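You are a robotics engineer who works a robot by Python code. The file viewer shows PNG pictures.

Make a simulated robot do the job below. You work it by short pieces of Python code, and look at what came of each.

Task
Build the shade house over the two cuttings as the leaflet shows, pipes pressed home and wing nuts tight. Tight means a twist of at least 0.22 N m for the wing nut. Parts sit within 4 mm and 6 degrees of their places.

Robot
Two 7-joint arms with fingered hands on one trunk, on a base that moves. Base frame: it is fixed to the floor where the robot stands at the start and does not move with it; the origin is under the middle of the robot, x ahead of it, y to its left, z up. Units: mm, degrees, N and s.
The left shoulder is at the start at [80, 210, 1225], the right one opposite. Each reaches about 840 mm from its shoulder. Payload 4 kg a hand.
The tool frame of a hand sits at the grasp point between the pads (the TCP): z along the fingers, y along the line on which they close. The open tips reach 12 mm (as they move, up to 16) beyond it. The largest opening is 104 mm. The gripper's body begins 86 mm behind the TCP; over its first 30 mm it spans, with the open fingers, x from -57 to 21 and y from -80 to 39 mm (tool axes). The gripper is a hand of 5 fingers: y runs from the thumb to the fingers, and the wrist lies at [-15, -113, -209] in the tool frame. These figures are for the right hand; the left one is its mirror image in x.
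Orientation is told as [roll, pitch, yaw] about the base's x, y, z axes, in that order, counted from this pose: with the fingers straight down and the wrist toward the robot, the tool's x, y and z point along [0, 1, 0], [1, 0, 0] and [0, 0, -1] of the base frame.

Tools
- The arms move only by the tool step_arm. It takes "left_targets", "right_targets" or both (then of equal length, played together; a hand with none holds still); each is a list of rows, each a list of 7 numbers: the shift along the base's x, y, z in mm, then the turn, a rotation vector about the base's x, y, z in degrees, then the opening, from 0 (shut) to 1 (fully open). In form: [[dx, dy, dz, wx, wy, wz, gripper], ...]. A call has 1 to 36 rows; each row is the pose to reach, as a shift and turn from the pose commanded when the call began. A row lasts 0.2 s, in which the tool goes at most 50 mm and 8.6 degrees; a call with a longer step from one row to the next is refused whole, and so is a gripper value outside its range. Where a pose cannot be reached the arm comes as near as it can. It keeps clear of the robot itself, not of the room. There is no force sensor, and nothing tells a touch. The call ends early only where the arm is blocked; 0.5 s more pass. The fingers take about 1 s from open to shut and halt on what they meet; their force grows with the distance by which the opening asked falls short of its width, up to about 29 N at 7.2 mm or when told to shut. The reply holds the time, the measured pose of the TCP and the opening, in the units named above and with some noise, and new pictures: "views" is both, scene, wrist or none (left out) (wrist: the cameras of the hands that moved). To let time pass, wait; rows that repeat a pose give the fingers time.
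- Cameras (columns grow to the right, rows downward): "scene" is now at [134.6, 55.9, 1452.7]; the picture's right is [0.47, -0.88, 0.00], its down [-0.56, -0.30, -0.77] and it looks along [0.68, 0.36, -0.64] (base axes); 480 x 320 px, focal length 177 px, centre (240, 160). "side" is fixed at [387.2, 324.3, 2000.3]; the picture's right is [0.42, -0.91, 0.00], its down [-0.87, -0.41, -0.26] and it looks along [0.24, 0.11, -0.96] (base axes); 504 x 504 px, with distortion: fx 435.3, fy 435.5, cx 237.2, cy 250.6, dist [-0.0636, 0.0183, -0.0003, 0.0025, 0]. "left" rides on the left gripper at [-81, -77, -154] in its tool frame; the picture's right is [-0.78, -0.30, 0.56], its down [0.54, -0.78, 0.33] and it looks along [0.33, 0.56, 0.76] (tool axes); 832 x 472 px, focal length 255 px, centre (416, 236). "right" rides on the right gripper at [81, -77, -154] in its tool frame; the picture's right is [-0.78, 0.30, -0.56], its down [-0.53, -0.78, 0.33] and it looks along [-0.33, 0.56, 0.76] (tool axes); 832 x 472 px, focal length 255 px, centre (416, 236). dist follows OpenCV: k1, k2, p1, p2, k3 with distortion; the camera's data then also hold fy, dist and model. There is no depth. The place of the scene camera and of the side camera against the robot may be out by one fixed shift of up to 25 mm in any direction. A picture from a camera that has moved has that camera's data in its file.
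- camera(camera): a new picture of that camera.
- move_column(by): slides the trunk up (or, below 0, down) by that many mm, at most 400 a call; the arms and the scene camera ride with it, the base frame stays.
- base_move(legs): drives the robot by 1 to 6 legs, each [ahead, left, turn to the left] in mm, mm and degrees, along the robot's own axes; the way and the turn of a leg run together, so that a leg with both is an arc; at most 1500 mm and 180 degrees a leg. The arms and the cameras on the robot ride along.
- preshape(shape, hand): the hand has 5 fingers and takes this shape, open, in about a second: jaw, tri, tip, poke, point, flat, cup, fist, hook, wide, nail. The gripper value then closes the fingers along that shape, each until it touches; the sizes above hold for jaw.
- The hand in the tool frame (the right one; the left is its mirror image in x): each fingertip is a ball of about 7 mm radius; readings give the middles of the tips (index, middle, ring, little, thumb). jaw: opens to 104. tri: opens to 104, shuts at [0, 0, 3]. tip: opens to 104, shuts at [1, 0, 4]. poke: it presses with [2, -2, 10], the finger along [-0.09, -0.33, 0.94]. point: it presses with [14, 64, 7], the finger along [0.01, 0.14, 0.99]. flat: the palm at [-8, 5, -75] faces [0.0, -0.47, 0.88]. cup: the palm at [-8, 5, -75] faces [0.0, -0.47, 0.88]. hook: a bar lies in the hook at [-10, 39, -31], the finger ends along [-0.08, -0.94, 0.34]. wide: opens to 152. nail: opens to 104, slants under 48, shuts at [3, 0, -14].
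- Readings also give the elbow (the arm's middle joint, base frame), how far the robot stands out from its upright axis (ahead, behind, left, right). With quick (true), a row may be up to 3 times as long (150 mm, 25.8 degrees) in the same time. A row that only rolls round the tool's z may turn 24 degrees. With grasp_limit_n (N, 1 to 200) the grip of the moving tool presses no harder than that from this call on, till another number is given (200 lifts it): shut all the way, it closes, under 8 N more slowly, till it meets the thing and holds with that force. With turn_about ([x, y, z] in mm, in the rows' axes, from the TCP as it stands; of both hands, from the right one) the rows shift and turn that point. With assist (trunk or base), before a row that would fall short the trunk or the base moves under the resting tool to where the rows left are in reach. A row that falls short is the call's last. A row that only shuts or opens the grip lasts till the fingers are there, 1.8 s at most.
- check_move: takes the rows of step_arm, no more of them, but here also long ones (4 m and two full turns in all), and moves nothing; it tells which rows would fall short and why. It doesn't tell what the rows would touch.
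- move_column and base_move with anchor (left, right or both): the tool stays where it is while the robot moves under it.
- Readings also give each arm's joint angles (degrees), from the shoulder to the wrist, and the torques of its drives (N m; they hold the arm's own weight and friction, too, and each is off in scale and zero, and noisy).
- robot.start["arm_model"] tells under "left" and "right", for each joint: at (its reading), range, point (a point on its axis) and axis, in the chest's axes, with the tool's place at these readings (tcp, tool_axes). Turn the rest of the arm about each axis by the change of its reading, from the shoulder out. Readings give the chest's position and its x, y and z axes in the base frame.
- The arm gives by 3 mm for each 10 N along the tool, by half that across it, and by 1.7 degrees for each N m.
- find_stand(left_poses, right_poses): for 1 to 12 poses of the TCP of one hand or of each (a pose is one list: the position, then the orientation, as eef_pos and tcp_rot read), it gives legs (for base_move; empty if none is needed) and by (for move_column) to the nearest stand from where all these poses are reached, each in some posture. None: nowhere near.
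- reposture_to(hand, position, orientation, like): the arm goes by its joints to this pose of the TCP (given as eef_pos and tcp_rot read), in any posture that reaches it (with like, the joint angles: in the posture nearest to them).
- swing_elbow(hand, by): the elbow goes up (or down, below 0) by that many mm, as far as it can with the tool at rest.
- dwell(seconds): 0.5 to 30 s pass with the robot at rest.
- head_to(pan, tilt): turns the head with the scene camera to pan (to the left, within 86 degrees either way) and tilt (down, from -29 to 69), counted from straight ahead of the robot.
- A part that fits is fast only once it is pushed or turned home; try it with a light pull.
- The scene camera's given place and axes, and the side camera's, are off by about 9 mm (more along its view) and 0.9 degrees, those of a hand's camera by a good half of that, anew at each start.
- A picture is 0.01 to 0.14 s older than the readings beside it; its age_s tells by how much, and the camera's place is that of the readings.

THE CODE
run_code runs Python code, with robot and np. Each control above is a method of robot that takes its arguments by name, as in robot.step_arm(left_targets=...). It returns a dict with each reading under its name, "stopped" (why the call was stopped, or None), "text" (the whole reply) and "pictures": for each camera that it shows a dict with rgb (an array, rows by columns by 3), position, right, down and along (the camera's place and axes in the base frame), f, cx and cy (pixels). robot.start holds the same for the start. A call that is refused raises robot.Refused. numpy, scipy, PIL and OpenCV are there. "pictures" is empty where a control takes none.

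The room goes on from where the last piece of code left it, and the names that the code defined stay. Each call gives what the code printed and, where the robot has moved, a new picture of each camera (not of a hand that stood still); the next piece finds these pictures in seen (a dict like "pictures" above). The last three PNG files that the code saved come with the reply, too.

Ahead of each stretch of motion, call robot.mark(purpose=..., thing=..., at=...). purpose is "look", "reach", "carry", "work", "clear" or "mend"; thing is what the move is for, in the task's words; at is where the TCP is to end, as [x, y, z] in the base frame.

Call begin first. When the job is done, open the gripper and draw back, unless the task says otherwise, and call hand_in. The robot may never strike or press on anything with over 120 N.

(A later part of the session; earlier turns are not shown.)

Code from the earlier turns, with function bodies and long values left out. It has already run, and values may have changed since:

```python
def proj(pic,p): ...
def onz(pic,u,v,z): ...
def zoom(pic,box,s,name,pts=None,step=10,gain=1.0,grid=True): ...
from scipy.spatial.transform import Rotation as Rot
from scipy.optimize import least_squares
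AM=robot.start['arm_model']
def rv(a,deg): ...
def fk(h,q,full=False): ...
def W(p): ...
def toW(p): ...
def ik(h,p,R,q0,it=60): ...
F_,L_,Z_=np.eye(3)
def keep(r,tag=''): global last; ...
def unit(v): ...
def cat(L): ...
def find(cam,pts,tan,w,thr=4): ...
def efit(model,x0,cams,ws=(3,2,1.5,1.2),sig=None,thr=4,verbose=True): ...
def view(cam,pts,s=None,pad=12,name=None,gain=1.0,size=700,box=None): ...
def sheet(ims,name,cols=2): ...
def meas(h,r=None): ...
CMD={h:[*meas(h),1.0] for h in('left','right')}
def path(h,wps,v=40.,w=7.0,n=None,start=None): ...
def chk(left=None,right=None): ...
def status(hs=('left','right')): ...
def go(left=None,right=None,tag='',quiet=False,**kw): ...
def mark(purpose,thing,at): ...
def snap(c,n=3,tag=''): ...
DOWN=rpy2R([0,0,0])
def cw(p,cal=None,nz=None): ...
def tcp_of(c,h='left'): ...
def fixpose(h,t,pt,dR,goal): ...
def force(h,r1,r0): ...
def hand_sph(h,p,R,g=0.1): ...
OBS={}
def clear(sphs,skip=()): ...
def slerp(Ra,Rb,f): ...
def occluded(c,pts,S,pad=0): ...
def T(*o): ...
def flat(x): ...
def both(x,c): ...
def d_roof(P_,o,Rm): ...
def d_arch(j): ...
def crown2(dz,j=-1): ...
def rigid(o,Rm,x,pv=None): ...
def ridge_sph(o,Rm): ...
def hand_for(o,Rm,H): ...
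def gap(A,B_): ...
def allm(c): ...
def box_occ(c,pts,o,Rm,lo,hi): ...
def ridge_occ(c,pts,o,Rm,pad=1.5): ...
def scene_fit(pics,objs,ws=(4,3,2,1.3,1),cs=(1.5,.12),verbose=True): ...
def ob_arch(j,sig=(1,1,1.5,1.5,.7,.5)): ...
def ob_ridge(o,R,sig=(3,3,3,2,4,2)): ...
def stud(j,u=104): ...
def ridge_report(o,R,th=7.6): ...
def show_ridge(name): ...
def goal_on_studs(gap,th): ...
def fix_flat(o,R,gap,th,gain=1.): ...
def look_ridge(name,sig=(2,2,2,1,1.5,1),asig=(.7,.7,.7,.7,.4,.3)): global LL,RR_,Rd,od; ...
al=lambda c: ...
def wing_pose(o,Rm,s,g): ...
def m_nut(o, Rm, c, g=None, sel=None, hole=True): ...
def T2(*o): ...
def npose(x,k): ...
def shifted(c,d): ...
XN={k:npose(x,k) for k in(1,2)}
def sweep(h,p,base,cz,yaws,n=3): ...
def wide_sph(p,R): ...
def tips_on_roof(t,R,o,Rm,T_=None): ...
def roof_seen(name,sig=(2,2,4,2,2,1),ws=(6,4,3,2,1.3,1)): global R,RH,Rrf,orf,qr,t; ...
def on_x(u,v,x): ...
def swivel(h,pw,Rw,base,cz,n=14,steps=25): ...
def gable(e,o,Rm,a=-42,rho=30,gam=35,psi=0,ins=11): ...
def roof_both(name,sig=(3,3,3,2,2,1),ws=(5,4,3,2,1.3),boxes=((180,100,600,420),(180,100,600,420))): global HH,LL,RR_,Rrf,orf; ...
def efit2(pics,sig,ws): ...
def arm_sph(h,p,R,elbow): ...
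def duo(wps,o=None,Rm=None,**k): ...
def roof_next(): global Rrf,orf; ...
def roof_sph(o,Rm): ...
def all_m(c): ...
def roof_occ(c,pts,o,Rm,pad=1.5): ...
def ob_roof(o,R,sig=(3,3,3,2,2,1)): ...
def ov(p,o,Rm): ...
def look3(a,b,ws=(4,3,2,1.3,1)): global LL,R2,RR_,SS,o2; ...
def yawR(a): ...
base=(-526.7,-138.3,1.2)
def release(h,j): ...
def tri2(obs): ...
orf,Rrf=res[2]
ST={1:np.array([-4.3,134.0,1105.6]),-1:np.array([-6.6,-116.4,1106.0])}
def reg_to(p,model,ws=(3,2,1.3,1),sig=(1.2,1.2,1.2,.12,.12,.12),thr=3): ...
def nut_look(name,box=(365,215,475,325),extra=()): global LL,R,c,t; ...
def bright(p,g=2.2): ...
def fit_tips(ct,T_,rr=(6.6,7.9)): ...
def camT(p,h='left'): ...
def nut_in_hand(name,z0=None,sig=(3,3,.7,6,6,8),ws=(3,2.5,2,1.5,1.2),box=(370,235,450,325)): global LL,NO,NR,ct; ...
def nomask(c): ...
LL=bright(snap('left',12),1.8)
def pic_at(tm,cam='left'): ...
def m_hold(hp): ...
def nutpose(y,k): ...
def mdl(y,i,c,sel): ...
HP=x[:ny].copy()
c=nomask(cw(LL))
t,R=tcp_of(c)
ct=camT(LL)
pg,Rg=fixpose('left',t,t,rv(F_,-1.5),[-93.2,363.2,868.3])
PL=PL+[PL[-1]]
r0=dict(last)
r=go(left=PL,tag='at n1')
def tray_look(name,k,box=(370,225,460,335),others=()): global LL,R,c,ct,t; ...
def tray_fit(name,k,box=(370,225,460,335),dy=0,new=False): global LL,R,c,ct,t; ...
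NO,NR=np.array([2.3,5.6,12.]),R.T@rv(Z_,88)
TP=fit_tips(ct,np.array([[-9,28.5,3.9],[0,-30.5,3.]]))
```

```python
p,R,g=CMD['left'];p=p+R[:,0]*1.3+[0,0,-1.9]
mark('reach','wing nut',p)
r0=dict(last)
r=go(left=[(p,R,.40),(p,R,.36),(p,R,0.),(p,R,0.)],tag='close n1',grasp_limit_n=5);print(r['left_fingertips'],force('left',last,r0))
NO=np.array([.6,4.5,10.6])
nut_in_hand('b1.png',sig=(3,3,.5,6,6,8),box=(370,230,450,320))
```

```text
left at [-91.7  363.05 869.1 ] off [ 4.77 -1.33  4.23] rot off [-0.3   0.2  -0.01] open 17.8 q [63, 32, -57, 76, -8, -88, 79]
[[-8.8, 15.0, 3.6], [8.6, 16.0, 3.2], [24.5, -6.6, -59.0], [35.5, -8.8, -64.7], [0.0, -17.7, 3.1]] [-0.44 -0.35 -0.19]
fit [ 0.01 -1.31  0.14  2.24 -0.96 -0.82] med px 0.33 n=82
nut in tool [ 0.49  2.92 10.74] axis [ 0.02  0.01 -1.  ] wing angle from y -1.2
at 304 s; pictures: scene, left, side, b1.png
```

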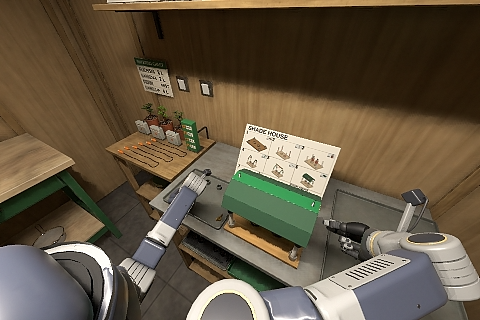

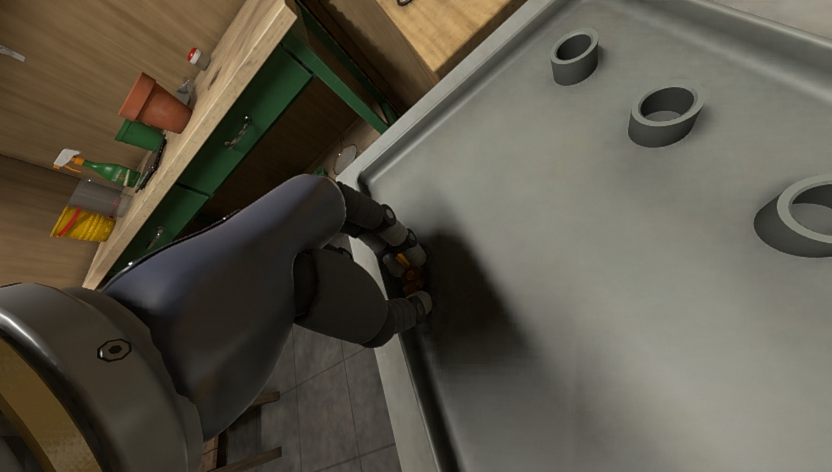

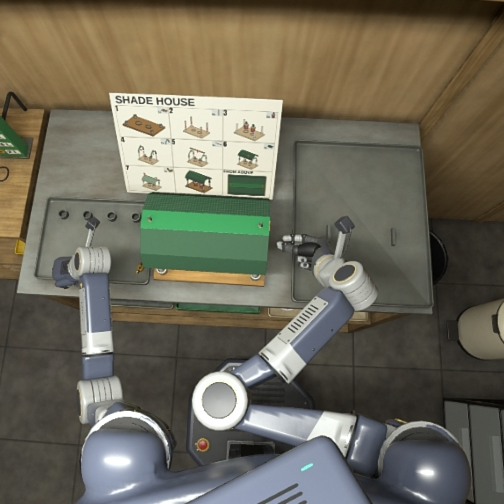

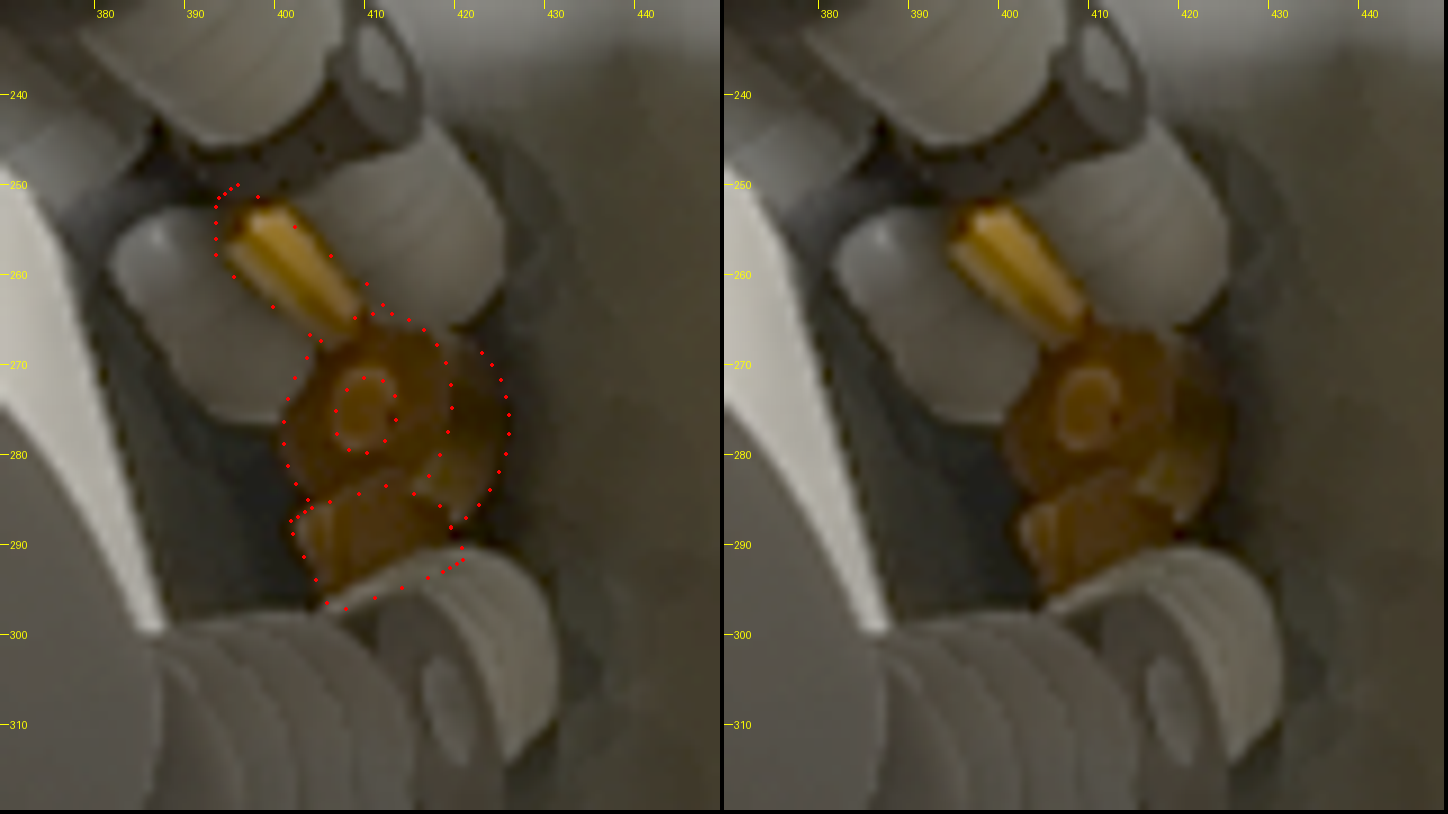

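```python
p,R,g=CMD['left']
mark('carry','wing nut',p+[14,-5,14])
r=go(left=[(p+d,R,0.) for d in np.array([[0,0,3],[1,0,7],[5,-1,11],[11,-3,13],[14,-5,14]])],tag='lift n1');print(r['left_fingertips'])
nut_in_hand('a1.png',sig=(3,3,.5,6,6,8),box=(370,230,450,320))
```

```text
left at [-79.09 358.74 881.1 ] off [ 3.38 -0.64  2.23] rot off [-0.2   0.2  -0.01] open 16.0 q [60, 35, -55, 76, -7, -91, 80]
[[-8.6, 13.6, 4.0], [8.6, 16.0, 3.2], [25.1, -4.7, -63.9], [35.8, -6.3, -69.0], [-1.5, -18.0, 2.5]]
fit [ 2.48  2.99  5.28 -4.59  2.29  1.12] med px 0.34 n=84
nut in tool [ 3.25  6.47 16.01] axis [-0.02 -0.07 -1.  ] wing angle from y -2.4
at 306 s; pictures: scene, left, side, a1.png
```

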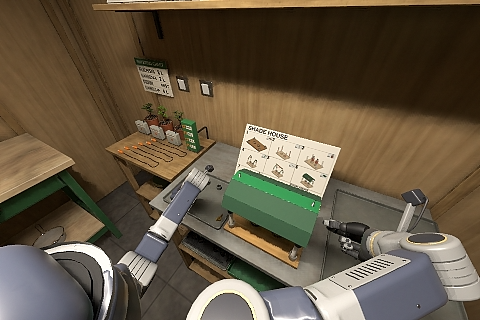

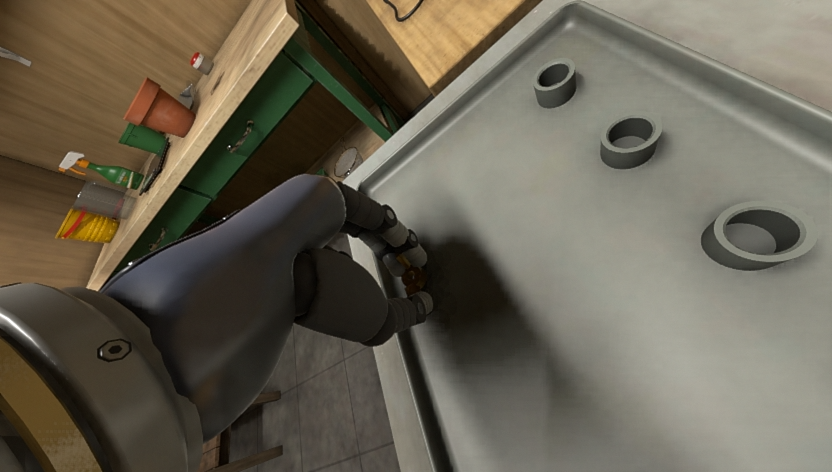

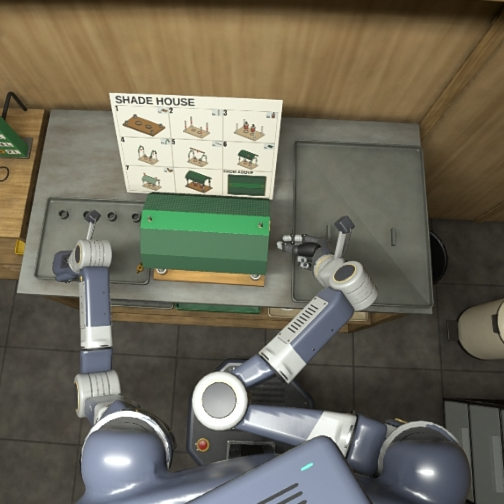

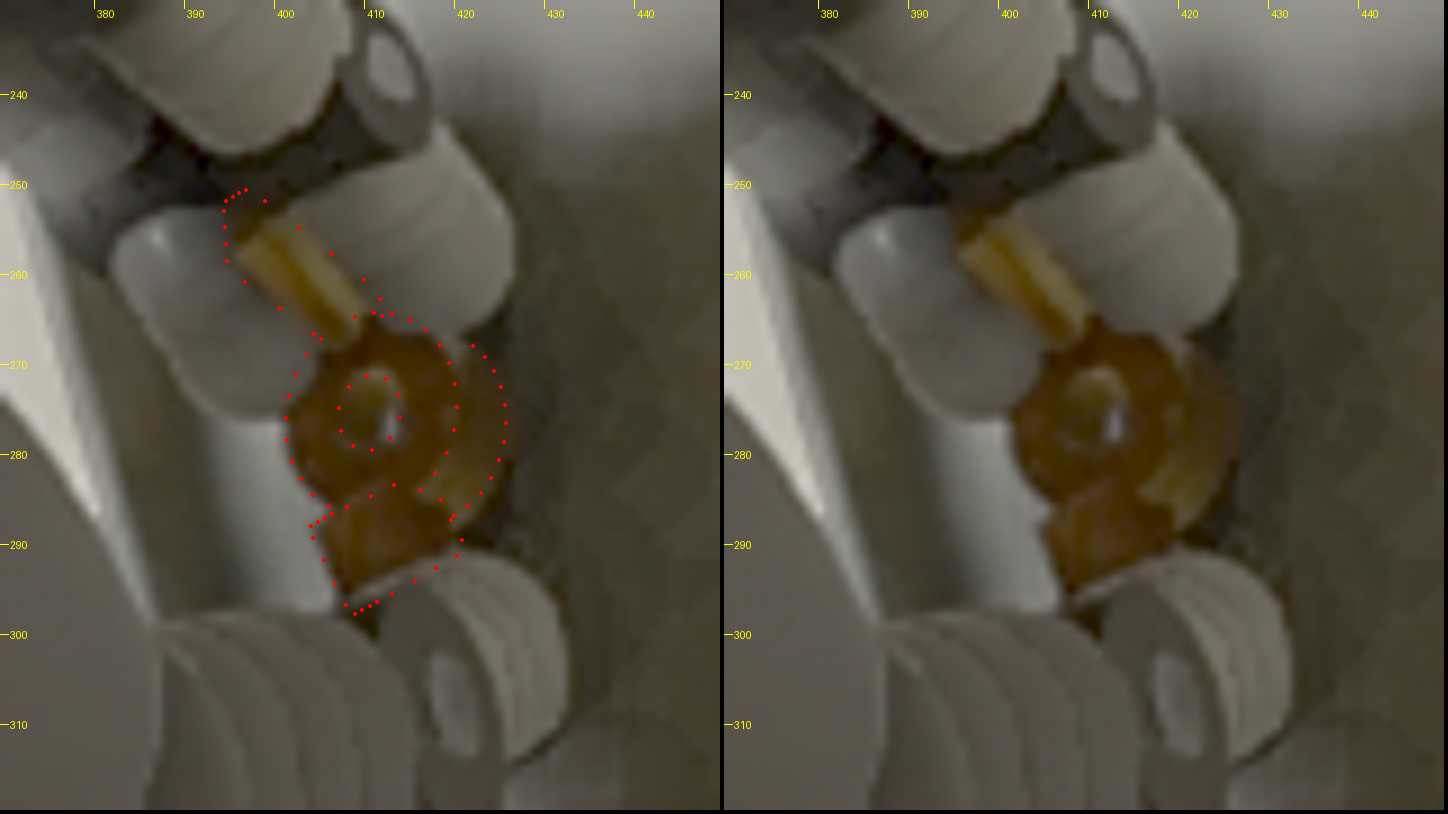

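```python
La=LL
r=keep(robot.dwell(seconds=2));print(r['left_fingertips'],r['left_opening'])
Lb=bright(snap('left',12))
sheet([zoom(p,(385,245,440,310),13,None,gain=2.2,step=5) for p in(La,Lb)],'b1.png')
NO=np.array([.5,3,10.7]);NR=camT(Lb) and NR
for p in(La,Lb):
    ct=camT(p);sel={};R0_=np.c_[[0,1,0],[1,0,0],[0,0,-1.]]
    x=efit(lambda x,c:m_nut(*rigid(NO,R0_,x,NO+R0_@[0,0,7]),c,sel=sel),np.zeros(6),[ct],ws=(2.5,2,1.5,1.2),sig=np.array([3,3,.01,4,4,8]),thr=1.5)
```

```text
[[-8.6, 13.6, 4.0], [8.6, 16.0, 3.2], [25.1, -4.7, -63.9], [35.8, -6.3, -69.0], [-2.4, -17.8, 2.7]] 16.7
fit [ 0.02 -0.6   0.    2.94  1.81 -2.6 ] med px 0.31 n=81
fit [-0.49 -0.77  0.    2.47  2.88 -3.52] med px 0.40 n=81
at 308 s; pictures: scene, side, b1.png
```

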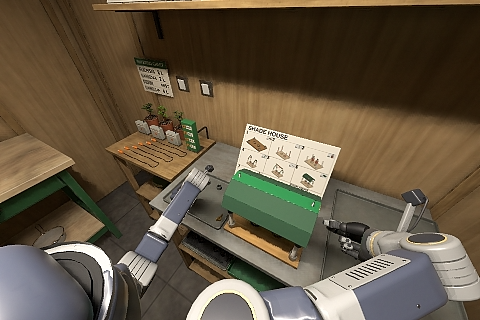

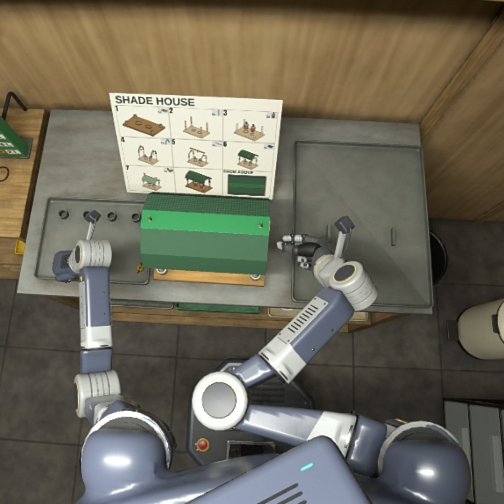

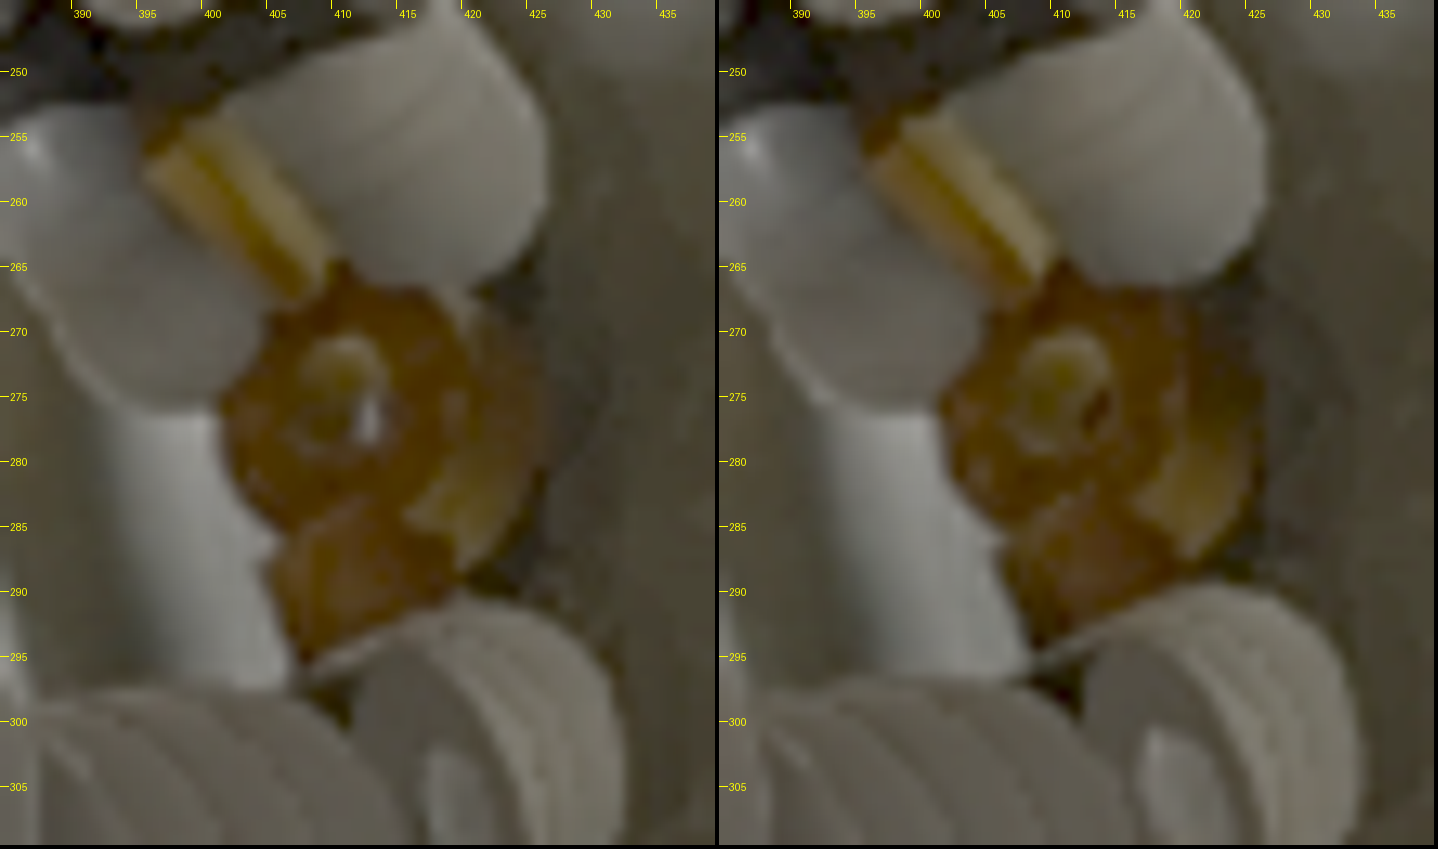

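```python
r=keep(robot.dwell(seconds=2));print(r['left_fingertips'],r['left_opening'])
Lc=bright(snap('left',12))
sheet([zoom(p,(385,245,440,320),9.5,None,gain=2.2,step=5) for p in(La,Lb,Lc)],'a1.png',cols=3)
def nut_t(p,z=10.7,sig=(3,3,.01,4,4,8)):
    ct=camT(p);sel={};R0_=np.c_[[0,1,0],[1,0,0],[0,0,-1.]];o_=np.array([.3,2.5,z])
    x=efit(lambda x,c:m_nut(*rigid(o_,R0_,x,o_+R0_@[0,0,7]),c,sel=sel),np.zeros(6),[ct],ws=(2.5,2,1.5,1.2),sig=np.array(sig,float),thr=1.5)
    TP=fit_tips(ct,np.array([[-8.6,14,3.7],[-1,-18,2.7]]));print([(a.round(1),round(b,1)) for a,b,_ in TP]);return rigid(o_,R0_,x,o_+R0_@[0,0,7])
for p in(pic_at(304.2) if False else La,Lb,Lc): nut_t(p)
```

```text
[[-8.6, 13.6, 4.0], [7.4, 16.3, 4.4], [25.1, -4.7, -63.9], [35.8, -6.3, -69.0], [-0.9, -17.4, 3.7]] 17.6
fit [ 0.14 -0.03  0.    2.7   1.51 -2.12] med px 0.30 n=82
[(array([-9.2, 13.9,  3.7]), np.float64(7.4)), (array([ -0.3, -19.1,   2.7]), np.float64(8.2))]
fit [-0.23 -0.59  0.    3.51  3.24 -3.75] med px 0.44 n=84
[(array([-9.4, 13.9,  3.7]), np.float64(7.3)), (array([ -1.4, -18.8,   2.7]), np.float64(8.3))]
fit [ 0.43  0.24  0.    3.19  3.09 -2.14] med px 0.42 n=82
[(array([-9.2, 13.7,  3.7]), np.float64(7.4)), (array([ -0.3, -18.2,   2.7]), np.float64(8.3))]
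at 310 s; pictures: scene, side, a1.png
```

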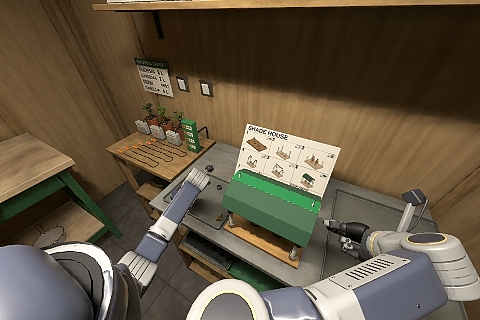

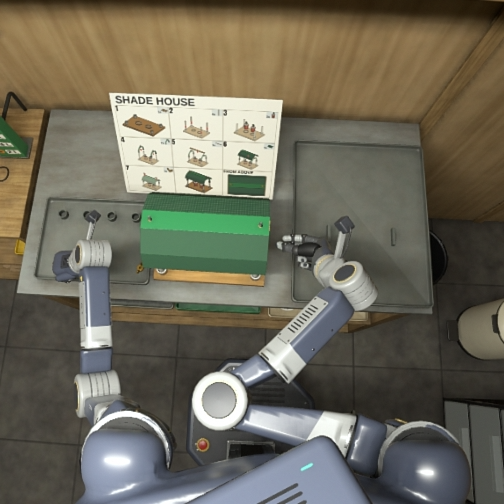

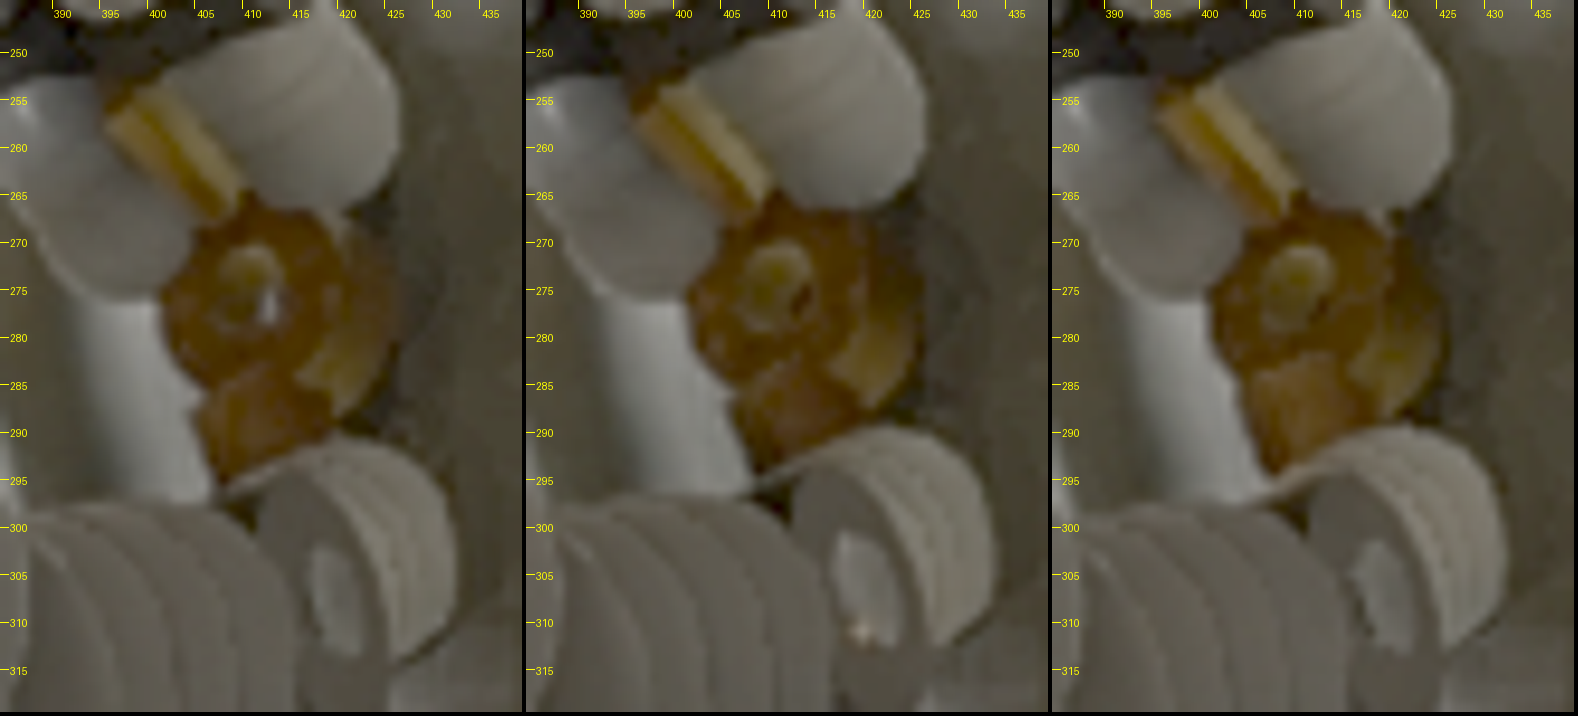

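```python
NO,NR=np.array([.4,2.6,10.7]),rv([1,0,0],3)@np.c_[[0,1,0],[1,0,0],[0,0,-1.]]
print('nut axis in tool',NR[:,2])
Rs_=yawR(130)@rv([1,0,0],-2.5)
print((Rs_@NR)[:,2])
pt=ST[1]+[0,0,9]-Rs_@NO-np.array([3.5,-1,2.5])
p,R,g=CMD['left']
PL=path('left',[(p+[4,-8,60],slerp(R,Rs_,.08)),(np.array([-45,290,1085.]),slerp(R,Rs_,.5)),(pt+[-6,45,22],slerp(R,Rs_,.92)),(pt,Rs_)],v=36,w=6)
PL=PL+[PL[-1]];print(len(PL))
OBS['roof']=lambda P_:d_roof(P_,orf,Rrf)
clear([hand_sph('left',*x[:2],.17) for x in PL]);chk(left=PL)
def stroke(p0,R0,axis_pt,deg,dz=0,g=0.,step=20,n=None):
    n=n or int(np.ceil(abs(deg)/step));out=[]
    for k in range(1,n+1):
        Q=rv(Z_,deg*k/n);out.append((axis_pt+Q@(p0-axis_pt)+[0,0,dz*k/n],Q@R0,g))
    return out
```

```text
nut axis in tool [ 0.    0.05 -1.  ]
[-0.01  0.01  1.  ]
14
{'archL': (9, 12, 1), 'roof': (17, 13, 1), 'ridge': (20, 13, 1), 'bench': (26, 0, 0)}
left hand would fall short: row 11, 12, 13, 14 (row 11: the arm would meet the other arm; short by 33.0 mm and 3.0 degrees; another posture of the arm reaches the last pose; with assist the robot looks for a place from which the rows are in reach)
left fingertips at the last pose, as now bent (base frame): [[590.0, 655.0, 1122.0], [580.0, 640.0, 1122.0], [593.0, 614.0, 1189.0], [589.0, 604.0, 1194.0], [614.0, 633.0, 1122.0]]
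at 310 s; pictures: scene, side
```

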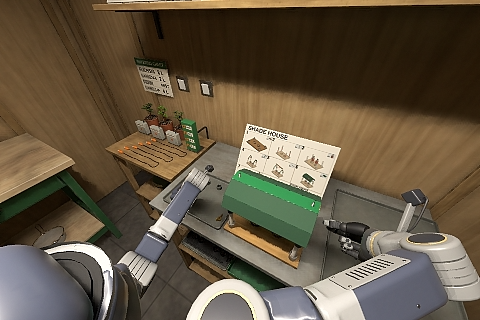

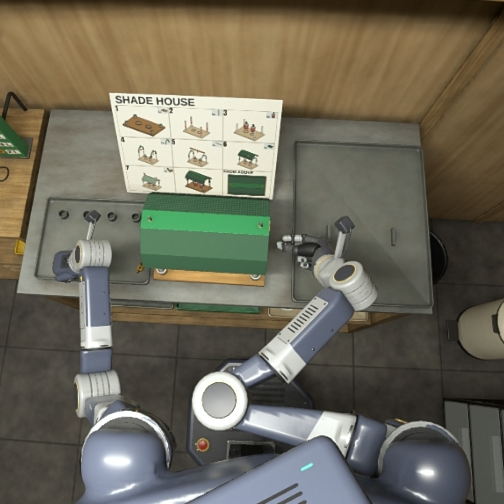

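```python
print('right elbow',toW(last['right_elbow']),'left elbow',toW(last['left_elbow']),last['chest position'])
pR,RRr,_=CMD['right']
for s_ in swivel('right',pR,RRr,base,1298,n=10,steps=0)[:10]: print(s_)
print('best',swivel('right',pR,RRr,base,1298,n=10)[:3])
for a in(130,110,90,60,0,-60,-90,-120): print(a,swivel('left',ST[1]+[0,0,12],yawR(a),base,1298,n=6)[:1])
p,R,g=CMD['left']
for a in(60,90,110):
    Rs_=yawR(a)@rv([1,0,0],-2.5);pt=ST[1]+[0,0,9]-Rs_@NO-np.array([3.5,-1,2.5])
    PL=path('left',[(p+[4,-8,60],slerp(R,Rs_,.08)),(np.array([-45,290,1085.]),slerp(R,Rs_,.5)),(pt+[-6,45,22],slerp(R,Rs_,.92)),(pt,Rs_)],v=36,w=6)
    print(a);chk(left=PL+stroke(pt,Rs_,pt,-110-a,step=20))
```

```text
right elbow [-375.5   -60.65 1251.4 ] left elbow [-392.44  218.77 1045.  ] [214.9, 188.8, 1298.6]
(32, array([-70,  90, 100, 115, -48, -75,  31]), array([-369.,  -58., 1300.]), array([-169., -278., 1254.]))
(32, array([-71,  82,  95, 115, -45, -80,  36]), array([-375.,  -59., 1258.]), array([-169., -278., 1254.]))
(16, array([-67,  49,  72, 115, -23, -99,  64]), array([-381., -135., 1096.]), array([-169., -278., 1254.]))
(15, array([ -66,   45,   68,  115,  -20, -100,   68]), array([-380., -150., 1082.]), array([-169., -278., 1254.]))
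(13, array([ -63,   42,   64,  115,  -16, -102,   72]), array([-378., -167., 1068.]), array([-169., -278., 1254.]))
(12, array([  -8,   24,   -6,  115,   13, -103,  105]), array([-343., -334., 1015.]), array([-169., -278., 1254.]))
(11, array([ -27,   24,   16,  115,    6, -104,   98]), array([-353., -294., 1017.]), array([-169., -278., 1254.]))
(9, array([-61, 115, 120, 115, -58, -53,  13]), array([-335., -105., 1435.]), array([-169., -278., 1254.]))
(0, array([  34,  116, -121,  115,   59,  -31, -172]), array([-231., -507., 1438.]), array([-169., -278., 1254.]))
best [(32, array([  44,   91, -101,  115, -122,   53,  -12]), array([-237., -565., 1309.]), array([-169., -278., 1254.])), (32, array([-72,  78,  93, 115, -42, -83,  39]), array([-378.,  -62., 1237.]), array([-169., -278., 1254.])), (32, array([-71,  81,  95, 115, -44, -81,  37]), array([-376.,  -60., 1253.]), array([-169., -278., 1254.]))]
130 [(20, array([-31, 104, 110,  55,  32,  94, -71]), array([-211.,  -89., 1376.]), array([  57.,   37., 1327.]))]
110 [(29, array([-41,  95,  92,  67,  48,  86, -96]), array([-236., -135., 1326.]), array([  20.,   22., 1327.]))]
90 [(37, array([ -47,   87,   81,   79, -116,  -78,   58]), array([-258., -156., 1280.]), array([ -19.,   21., 1327.]))]
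60 [(44, array([-50,  80,  74,  94, -92, -71,  18]), array([-275., -163., 1239.]), array([ -74.,   43., 1327.]))]
0 [(41, array([ 62,  83, -78, 102,  63, -74,  39]), array([-336.,  345., 1258.]), array([-118.,  149., 1327.]))]
-60 [(39, array([ 59,  83, -75,  78, 105, -76, -44]), array([-323.,  338., 1256.]), array([ -48.,  240., 1327.]))]
-90 [(30, array([ 50,  94, -91,  61, 131, -85, -82]), array([-282.,  317., 1321.]), array([  11.,  247., 1327.]))]
-120 [(15, array([  35,  102, -113,   44,  149, -100, -116]), array([-230.,  259., 1370.]), array([  65.,  225., 1327.]))]
60
left hand would fall short: row 21, 22 (row 21: joint 3, 6, 7 at its end (1 is at the shoulder); short by 1.0 mm and 102.0 degrees; another posture of the arm reaches the last pose; with assist the robot looks for a place from which the rows are in reach)
left fingertips at the last pose, as now bent (base frame): [[587.0, 623.0, 1122.0], [604.0, 622.0, 1122.0], [620.0, 647.0, 1189.0], [631.0, 648.0, 1194.0], [594.0, 655.0, 1122.0]]
90
left hand would fall short: row 22, 23 (row 22: joint 3, 6, 7 at its end (1 is at the shoulder); short by 2.0 mm and 103.0 degrees; another posture of the arm reaches the last pose; with assist the robot looks for a place from which the rows are in reach)
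left fingertips at the last pose, as now bent (base frame): [[589.0, 624.0, 1122.0], [606.0, 623.0, 1122.0], [622.0, 647.0, 1189.0], [633.0, 649.0, 1194.0], [595.0, 655.0, 1122.0]]
110
left hand would fall short: row 23, 24 (row 23: joint 3, 6, 7 at its end (1 is at the shoulder); short by 2.0 mm and 104.0 degrees; another posture of the arm reaches the last pose; with assist the robot looks for a place from which the rows are in reach)
left fingertips at the last pose, as now bent (base frame): [[589.0, 625.0, 1122.0], [606.0, 623.0, 1122.0], [622.0, 648.0, 1189.0], [633.0, 649.0, 1194.0], [596.0, 656.0, 1122.0]]
at 310 s; pictures: scene, side
```

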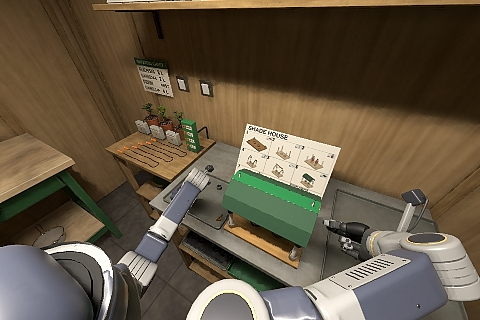

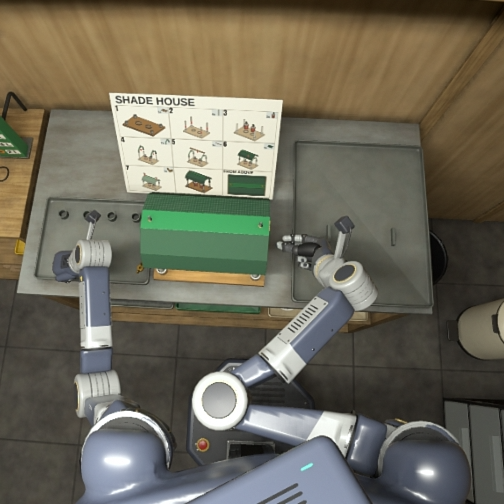

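```python
print(np.array(AM['left']['range']).T)
def track(h,poses,q0,base,cz,k=.0):
    Rb=rv(Z_,base[2]);o_=np.array([base[0],base[1],cz]);q=np.array(q0,float);rg=np.array(AM[h]['range']);out=[]
    mg=lambda q:min((q-rg[:,0]).min(),(rg[:,1]-q).min())
    for pw,Rw,g in poses:
        p=Rb.T@(pw-o_);R=Rb.T@Rw;q,ok=ik(h,p,R,q,40)
        for i in range(int(k)):
            T,RR,pts,ax=fk(h,q,True);J=np.r_[np.cross(ax,T-pts).T/300,ax.T];nv=np.linalg.svd(J)[2][-1]
            for s in(4,-4):
                q2,ok2=ik(h,p,R,np.clip(q+s*nv,rg[:,0],rg[:,1]),5)
                if ok2 and mg(q)<25 and mg(q2)>mg(q)+.1: q=q2;break
        out.append((ok,round(mg(q)),q.round().astype(int).tolist(),(Rb@fk(h,q,True)[2][3]+o_).round().astype(int).tolist()))
    return out
Rs_=yawR(90)@rv([1,0,0],-2.5);pt=ST[1]+[0,0,9]-Rs_@NO-np.array([3.5,-1,2.5])
PL=path('left',[(p+[4,-8,60],slerp(R,Rs_,.08)),(np.array([-45,290,1085.]),slerp(R,Rs_,.5)),(pt+[-6,45,22],slerp(R,Rs_,.92)),(pt,Rs_)],v=36,w=6)
for cz in(1298,1450):
    print(cz)
    for o_ in track('left',PL+stroke(pt,Rs_,pt,-200,step=20),last['left_joint angles'],base,cz,k=2)[len(PL)-1:]: print(o_)
```

```text
[[-107.  -66. -147.    2. -164. -115. -172.]
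 [ 107.  124.  147.  147.  164.  115.  172.]]
1298
(True, 9, [-34, 62, 40, 79, -83, -106, 54], [-244, -77, 1143])
(True, 19, [-39, 60, 46, 90, -77, -96, 33], [-264, -95, 1136])
(True, 26, [-41, 59, 51, 99, -66, -89, 11], [-272, -103, 1134])
(True, 25, [-39, 59, 54, 105, -51, -90, -13], [-266, -96, 1134])
(True, 22, [-36, 64, 61, 106, -41, -93, -39], [-246, -96, 1159])
(True, 14, [-31, 70, 66, 103, -35, -101, -62], [-219, -82, 1188])
(True, 4, [-24, 75, 70, 95, -34, -111, -82], [-195, -58, 1215])
(True, 4, [-20, 90, 84, 85, -52, -111, -107], [-177, -46, 1297])
(True, 3, [-14, 98, 95, 73, -68, -112, -124], [-170, -16, 1344])
(True, 3, [-8, 104, 107, 61, -84, -112, -137], [-168, 15, 1375])
(True, 2, [-3, 107, 122, 48, -103, -113, -146], [-170, 47, 1395])
1450
(True, 4, [-11, 37, 3, 75, -44, -111, 81], [-293, 41, 1199])
(True, 15, [-13, 30, 6, 86, -42, -100, 62], [-325, 42, 1180])
(True, 25, [-14, 24, 12, 95, -34, -90, 42], [-353, 44, 1168])
(True, 32, [-9, 20, 13, 100, -20, -83, 21], [-371, 55, 1162])
(True, 35, [-3, 19, 14, 101, -3, -80, -3], [-374, 64, 1161])
(True, 31, [3, 22, 15, 98, 13, -84, -27], [-360, 73, 1165])
(True, 24, [13, 26, 9, 91, 27, -91, -47], [-340, 97, 1173])
(True, 16, [21, 33, 1, 81, 37, -99, -63], [-318, 127, 1188])
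(True, 10, [27, 40, -7, 69, 46, -105, -78], [-295, 157, 1210])
(True, 5, [29, 49, -17, 56, 54, -110, -93], [-271, 183, 1240])
(True, 2, [28, 58, -29, 42, 61, -113, -110], [-245, 199, 1276])
at 310 s; pictures: none, as the robot has not moved
```

```python
def swmap(h,pw,Rw,base,cz,q0):
    Rb=rv(Z_,base[2]);o_=np.array([base[0],base[1],cz]);p=Rb.T@(np.array(pw,float)-o_);R=Rb.T@Rw;rg0=np.array(AM[h]['range']).copy()
    AM[h]['range']=[[-400,400]]*7;res={}
    try:
        q,ok=ik(h,p,R,q0,80)
        if not ok: return res,q0
        qs=q.copy();nv0=None
        for k in range(110):
            T,RR,pts,ax=fk(h,q,True);sh=pts[1];wr=pts[5];el=pts[3];a=unit(wr-sh);dn=unit(-Z_+a*a[2]);lf=np.cross(dn,a)*(-1)
            if lf[1]<0: lf=-lf
            sw=np.degrees(np.arctan2((el-sh)@lf,(el-sh)@dn));qq=(q+180)%360-180
            best=-99
            for f1 in(0,1):
                for f2 in(0,):
                    z=qq.copy()
                    m=min((z-rg0[:,0]).min(),(rg0[:,1]-z).min());best=max(best,m)
            kk=int(round(sw/20))*20
            if kk not in res or abs(sw-kk)<res[kk][1]: res[kk]=(round(best),abs(sw-kk),qq.round())
            J=np.r_[np.cross(ax,T-pts).T/300,ax.T];nv=np.linalg.svd(J)[2][-1]
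            if nv0 is not None and nv@nv0<0: nv=-nv
            nv0=nv;q,ok=ik(h,p,R,q+9*nv,6)
    finally: AM[h]['range']=rg0.tolist()
    return res,qs
SW=list(range(-80,141,20))
for j in(1,-1):
  for cz in(1298,1460):
    print('stud',j,'cz',cz,'swing',SW)
    q0=np.array([0,25,0,100,0,-80,0.])
    for a in range(120,-150,-30):
        q0[6]=a;res,_=swmap('left',ST[j]+[0,0,8],yawR(a),base,cz,q0*[1,1,1,1,1,1,.6])
        print('%5d'%a,' '.join('%4s'%(res[s][0] if s in res else '.') for s in SW))
```

```text
stud 1 cz 1298 swing [-80, -60, -40, -20, 0, 20, 40, 60, 80, 100, 120, 140]
  120   17    8   -4  -13  -21  -27  -28  -23  -16   -4    5    9
   90   35   24   13   -1  -11  -19  -21  -17   -8    2   12    2
   60   40   35   23    9   -2   -8   -9   -5    6   17   11   -4
   30   40   34   22   12    5    3    6   12   25   23    8   -5
    0   30   20   12    6    6   11   18   31   39   24    9   -7
  -30   15    4   -2   -2    3   13   26   38   40   26   11   -2
  -60    0   -9  -12  -11   -3    7   17   32   38   26   13  -11
  -90   -8  -16  -20  -19  -13   -4    4   16   25   27   10  -12
 -120  -14  -21  -24  -25  -22  -15   -9   -2    5   11   15   -7
stud 1 cz 1460 swing [-80, -60, -40, -20, 0, 20, 40, 60, 80, 100, 120, 140]
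  120   27   19   11    2   -5   -9   -9   -6    2   10   17    7
   90   48   37   27   15    6    0   -1    2    8   16   25    4
   60   48   54   39   29   21   14   12   14   20   31   20    4
   30   47   51   46   38   32   30   30   33   39   35   22    7
    0   47   40   36   34   35   38   45   42   44   32   20    4
  -30   28   23   21   22   27   35   45   41   41   36   23    2
  -60   14    9    7    9   15   24   32   45   47   41   19  -14
  -90    7    1   -2   -1    3    9   18   26   37   32   14  -11
 -120    3   -3   -5   -6   -4    0    4   12   17   22   19    0
stud -1 cz 1298 swing [-80, -60, -40, -20, 0, 20, 40, 60, 80, 100, 120, 140]
  120   -5   -9  -15  -19  -22  -23  -22  -19  -16  -11   -5   -1
   90   13    5   -2  -12  -17  -22  -22  -19  -12   -5    3   11
   60   34   24   13    1   -8  -14  -16  -12   -6    6   15    6
   30   29   33   23   10    1   -4   -5   -2    8   18   13   -1
    0   32   36   23   16    8    6    9   17   27   24   10   -2
  -30   34   24   16   11   10   15   23   32   40   25   11   -4
  -60   17    7    4    3    7   15   26   37   37   24   10   -1
  -90    3   -3   -7   -6    0    8   20   30   36   26   10  -14
 -120   -5  -11  -14  -12   -9   -2    5   16   23   27    9  -14
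stud -1 cz 1460 swing [-80, -60, -40, -20, 0, 20, 40, 60, 80, 100, 120, 140]
  120    7    5    2    0   -2   -2   -1    0    2    5    8    9
   90   26   19   10    5   -1   -4   -4    0    4   10   17    3
   60   36   35   26   16    9    4    2    5   11   18   26    4
   30   29   30   35   31   23   17   15   17   22   30   25    4
    0   31   31   35   40   34   32   32   36   43   35   20    4
  -30   40   40   39   37   37   40   46   53   50   36   22    4
  -60   31   26   24   25   29   36   47   58   52   37   21    0
  -90   18   13   12   13   18   26   36   45   54   37   18  -16
 -120   10    6    4    5    8   13   21   27   34   34    9  -10
at 310 s; pictures: none, as the robot has not moved
```

```python
mark('carry','wing nut',CMD['left'][0]+[0,0,160])
rb=dict(last)
r=keep(robot.move_column(by=160,anchor='right'));print(r['stopped'],r['time'],r['chest position'],rb['chest position'])
rise=r['chest position'][2]-rb['chest position'][2]
print(meas('left')[0]-meas('left',rb)[0],meas('right')[0]-meas('right',rb)[0],rise,r['left_fingertips'],r['left_opening'])
CMD['left'][0]=CMD['left'][0]+[0,0,160];status()
print('right elbow',toW(last['right_elbow']),'left elbow',toW(last['left_elbow']))
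Ld=bright(snap('left',12));nut_t(Ld)
sheet([zoom(p,(385,245,440,320),9.5,None,gain=g_,step=5) for p,g_ in((Lc,2.2),(Ld,1.5))],'b1.png',cols=3)
p,R,g=CMD['left']
for a in(50,65):
    Rs_=yawR(a)@rv([1,0,0],-2.5);pt=ST[1]+[0,0,9]-Rs_@NO-np.array([3.5,-1,2.5])
    PL=path('left',[(np.array([-55,300,1105.]),slerp(R,Rs_,.4)),(pt+[-8,45,20],slerp(R,Rs_,.92)),(pt,Rs_)],v=36,w=6)
    print(a,len(PL));chk(left=PL+stroke(pt,Rs_,pt,-130-a,step=8.3)[:36-len(PL)])
```

```text
None 312.6 [215.7, 189.4, 1455.4] [214.9, 188.8, 1298.6]
[ -0.31   1.1  158.8 ] [ 0.57 -0.45 -2.8 ] 156.80000000000018 [[-8.6, 13.6, 4.0], [7.4, 16.3, 4.4], [25.1, -4.7, -63.9], [35.8, -6.3, -69.0], [-0.9, -17.4, 3.7]] 17.6
left at [ -79.3  359.8 1039.8] off [3.17 0.43 0.93] rot off [-0.4   0.2  -0.01] open 17.6 q [61, 35, -57, 76, -6, -91, 80]
right at [ -44.24 -169.27 1083.5 ] off [ 0.39 -1.42  1.  ] rot off [-0.37  0.57 -0.15] open 10.8 q [-72, 64, 115, 102, -20, -66, 30]
right elbow [-385.86  -79.86 1332.1 ] left elbow [-393.37  222.29 1205.5 ]
fit [ 0.48  0.36  0.    2.97  2.84 -2.47] med px 0.39 n=83
[(array([-8.8, 13.9,  3.7]), np.float64(7.0)), (array([  1.1, -18.5,   2.7]), np.float64(8.4))]
50 10
left hand would fall short: row 28, 29, 30, 31, 32 (row 28: joint 6, 7 at its end (1 is at the shoulder); short by 2.0 mm and 69.0 degrees; another posture of the arm reaches the last pose; with assist the robot looks for a place from which the rows are in reach)
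left fingertips at the last pose, as now bent (base frame): [[581.0, 628.0, 1122.0], [597.0, 621.0, 1122.0], [620.0, 638.0, 1189.0], [631.0, 636.0, 1194.0], [598.0, 655.0, 1122.0]]
65 10
left hand would fall short: row 30, 31, 32, 33, 34 (row 30: joint 6, 7 at its end (1 is at the shoulder); short by 2.0 mm and 69.0 degrees; another posture of the arm reaches the last pose; with assist the robot looks for a place from which the rows are in reach)
left fingertips at the last pose, as now bent (base frame): [[582.0, 628.0, 1122.0], [597.0, 621.0, 1122.0], [621.0, 638.0, 1189.0], [631.0, 636.0, 1194.0], [599.0, 655.0, 1122.0]]
at 313 s; pictures: scene, left, side, b1.png
```

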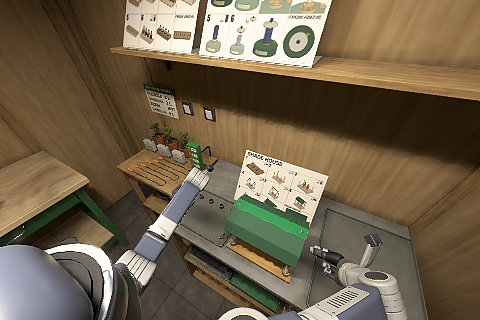

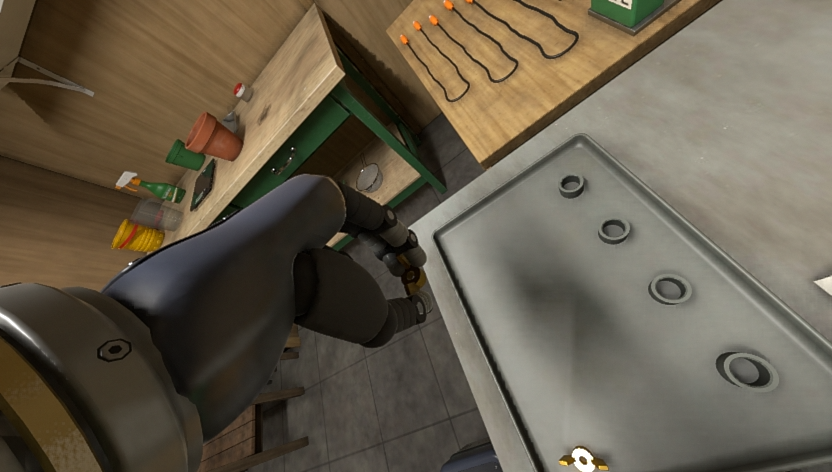

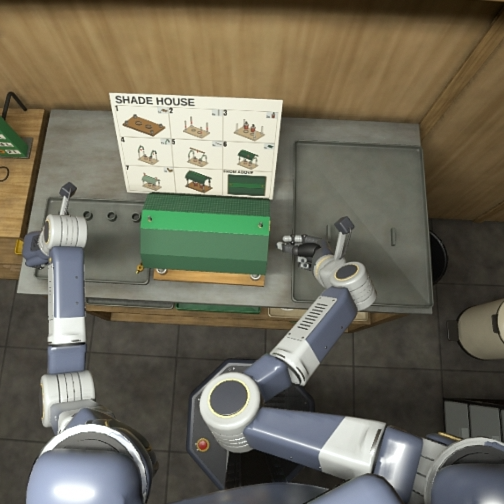

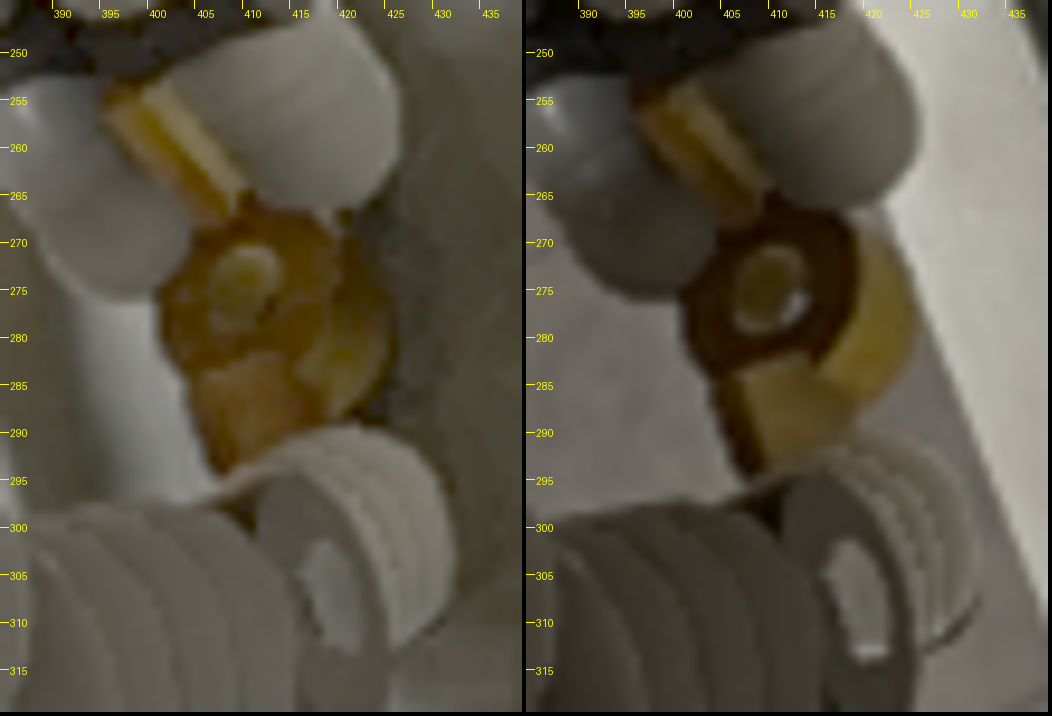

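```python
p,R,g=CMD['left']
for a in(110,120,130):
    Rs_=yawR(a)@rv([1,0,0],-2.5);pt=ST[1]+[0,0,9]-Rs_@NO-np.array([3.5,-1,2.5])
    PL=path('left',[(np.array([-55,300,1105.]),slerp(R,Rs_,.4)),(pt+[-8,45,20],slerp(R,Rs_,.92)),(pt,Rs_)],v=36,w=6)
    print(a,len(PL));chk(left=PL+stroke(pt,Rs_,pt,-92-a,step=8.5)[:36-len(PL)])
print(last['text'])
sc=cw(snap('scene'));print([onz(sc,*uv,z_).round() for z_ in (1450,1500,1550) for uv in((110,52),(479,100))])
```

```text
110 10
left hand would fall short: row 34 (row 34: joint 6, 7 at its end (1 is at the shoulder); short by 2.0 mm and 76.0 degrees; another posture of the arm reaches the last pose; with assist the robot looks for a place from which the rows are in reach)
left fingertips at the last pose, as now bent (base frame): [[593.0, 623.0, 1122.0], [610.0, 627.0, 1122.0], [617.0, 655.0, 1189.0], [627.0, 660.0, 1194.0], [590.0, 655.0, 1122.0]]
120 10
left hand would fall short: row 35 (row 35: joint 6, 7 at its end (1 is at the shoulder); short by 1.0 mm and 77.0 degrees; another posture of the arm reaches the last pose; with assist the robot looks for a place from which the rows are in reach)
left fingertips at the last pose, as now bent (base frame): [[593.0, 624.0, 1122.0], [610.0, 628.0, 1122.0], [618.0, 656.0, 1189.0], [628.0, 661.0, 1194.0], [590.0, 655.0, 1122.0]]
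130 10
every row is in reach
left fingertips at the last pose, as now bent (base frame): [[596.0, 624.0, 1122.0], [612.0, 630.0, 1122.0], [615.0, 659.0, 1189.0], [625.0, 665.0, 1194.0], [588.0, 655.0, 1122.0]]
time: 312.6
left_eef_pos: [439.6, 821.3, 1039.8]
left_tcp_rot: [0.2, 1.9, 112.3]
left_opening: 17.6
left_shape: tri
left_fingertips: [[-8.6, 13.6, 4.0], [7.4, 16.3, 4.4], [25.1, -4.7, -63.9], [35.8, -6.3, -69.0], [-0.9, -17.4, 3.7]]
left_joint angles: [60.7, 35.2, -56.6, 76.0, -6.1, -91.0, 80.4]
left_joint torques: [0.79, 11.23, 2.12, 6.67, -0.98, -0.07, 0.16]
left_elbow: [201.2, 574.9, 1205.5]
right_eef_pos: [672.8, 345.1, 1083.5]
right_tcp_rot: [47.1, 43.6, -29.2]
right_opening: 10.8
right_shape: tri
right_fingertips: [[9.0, 12.6, 4.4], [-9.0, 12.9, 4.5], [-25.8, -6.8, -55.0], [-36.0, -7.4, -61.9], [-0.5, -13.3, 3.4]]
right_joint angles: [-72.2, 64.0, 115.0, 101.9, -20.3, -66.1, 30.5]
right_joint torques: [-0.43, 10.75, -4.76, 3.34, 0.61, 0.07, -0.2]
right_elbow: [322.8, 298.2, 1332.1]
trunk travel left (down, up): [-833.0, 7.0]
robot x, y, heading: [211.5, 186.6, 23.5]
stands out: [512.0, 270.0, 548.0, 292.0]
chest position: [215.7, 189.4, 1455.4]
chest axes: [[0.9178, 0.397, -0.0021], [-0.397, 0.9178, -0.0015], [0.0013, 0.0022, 1.0]]
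head pan, tilt: [27.8, 39.4]
[array([ 542., 1610., 1450.]), array([ 534., -511., 1450.]), array([ 349., 1258., 1500.]), array([ 342., -422., 1500.]), array([ 155.,  906., 1550.]), array([ 150., -332., 1550.])]
at 313 s; pictures: scene, side
```

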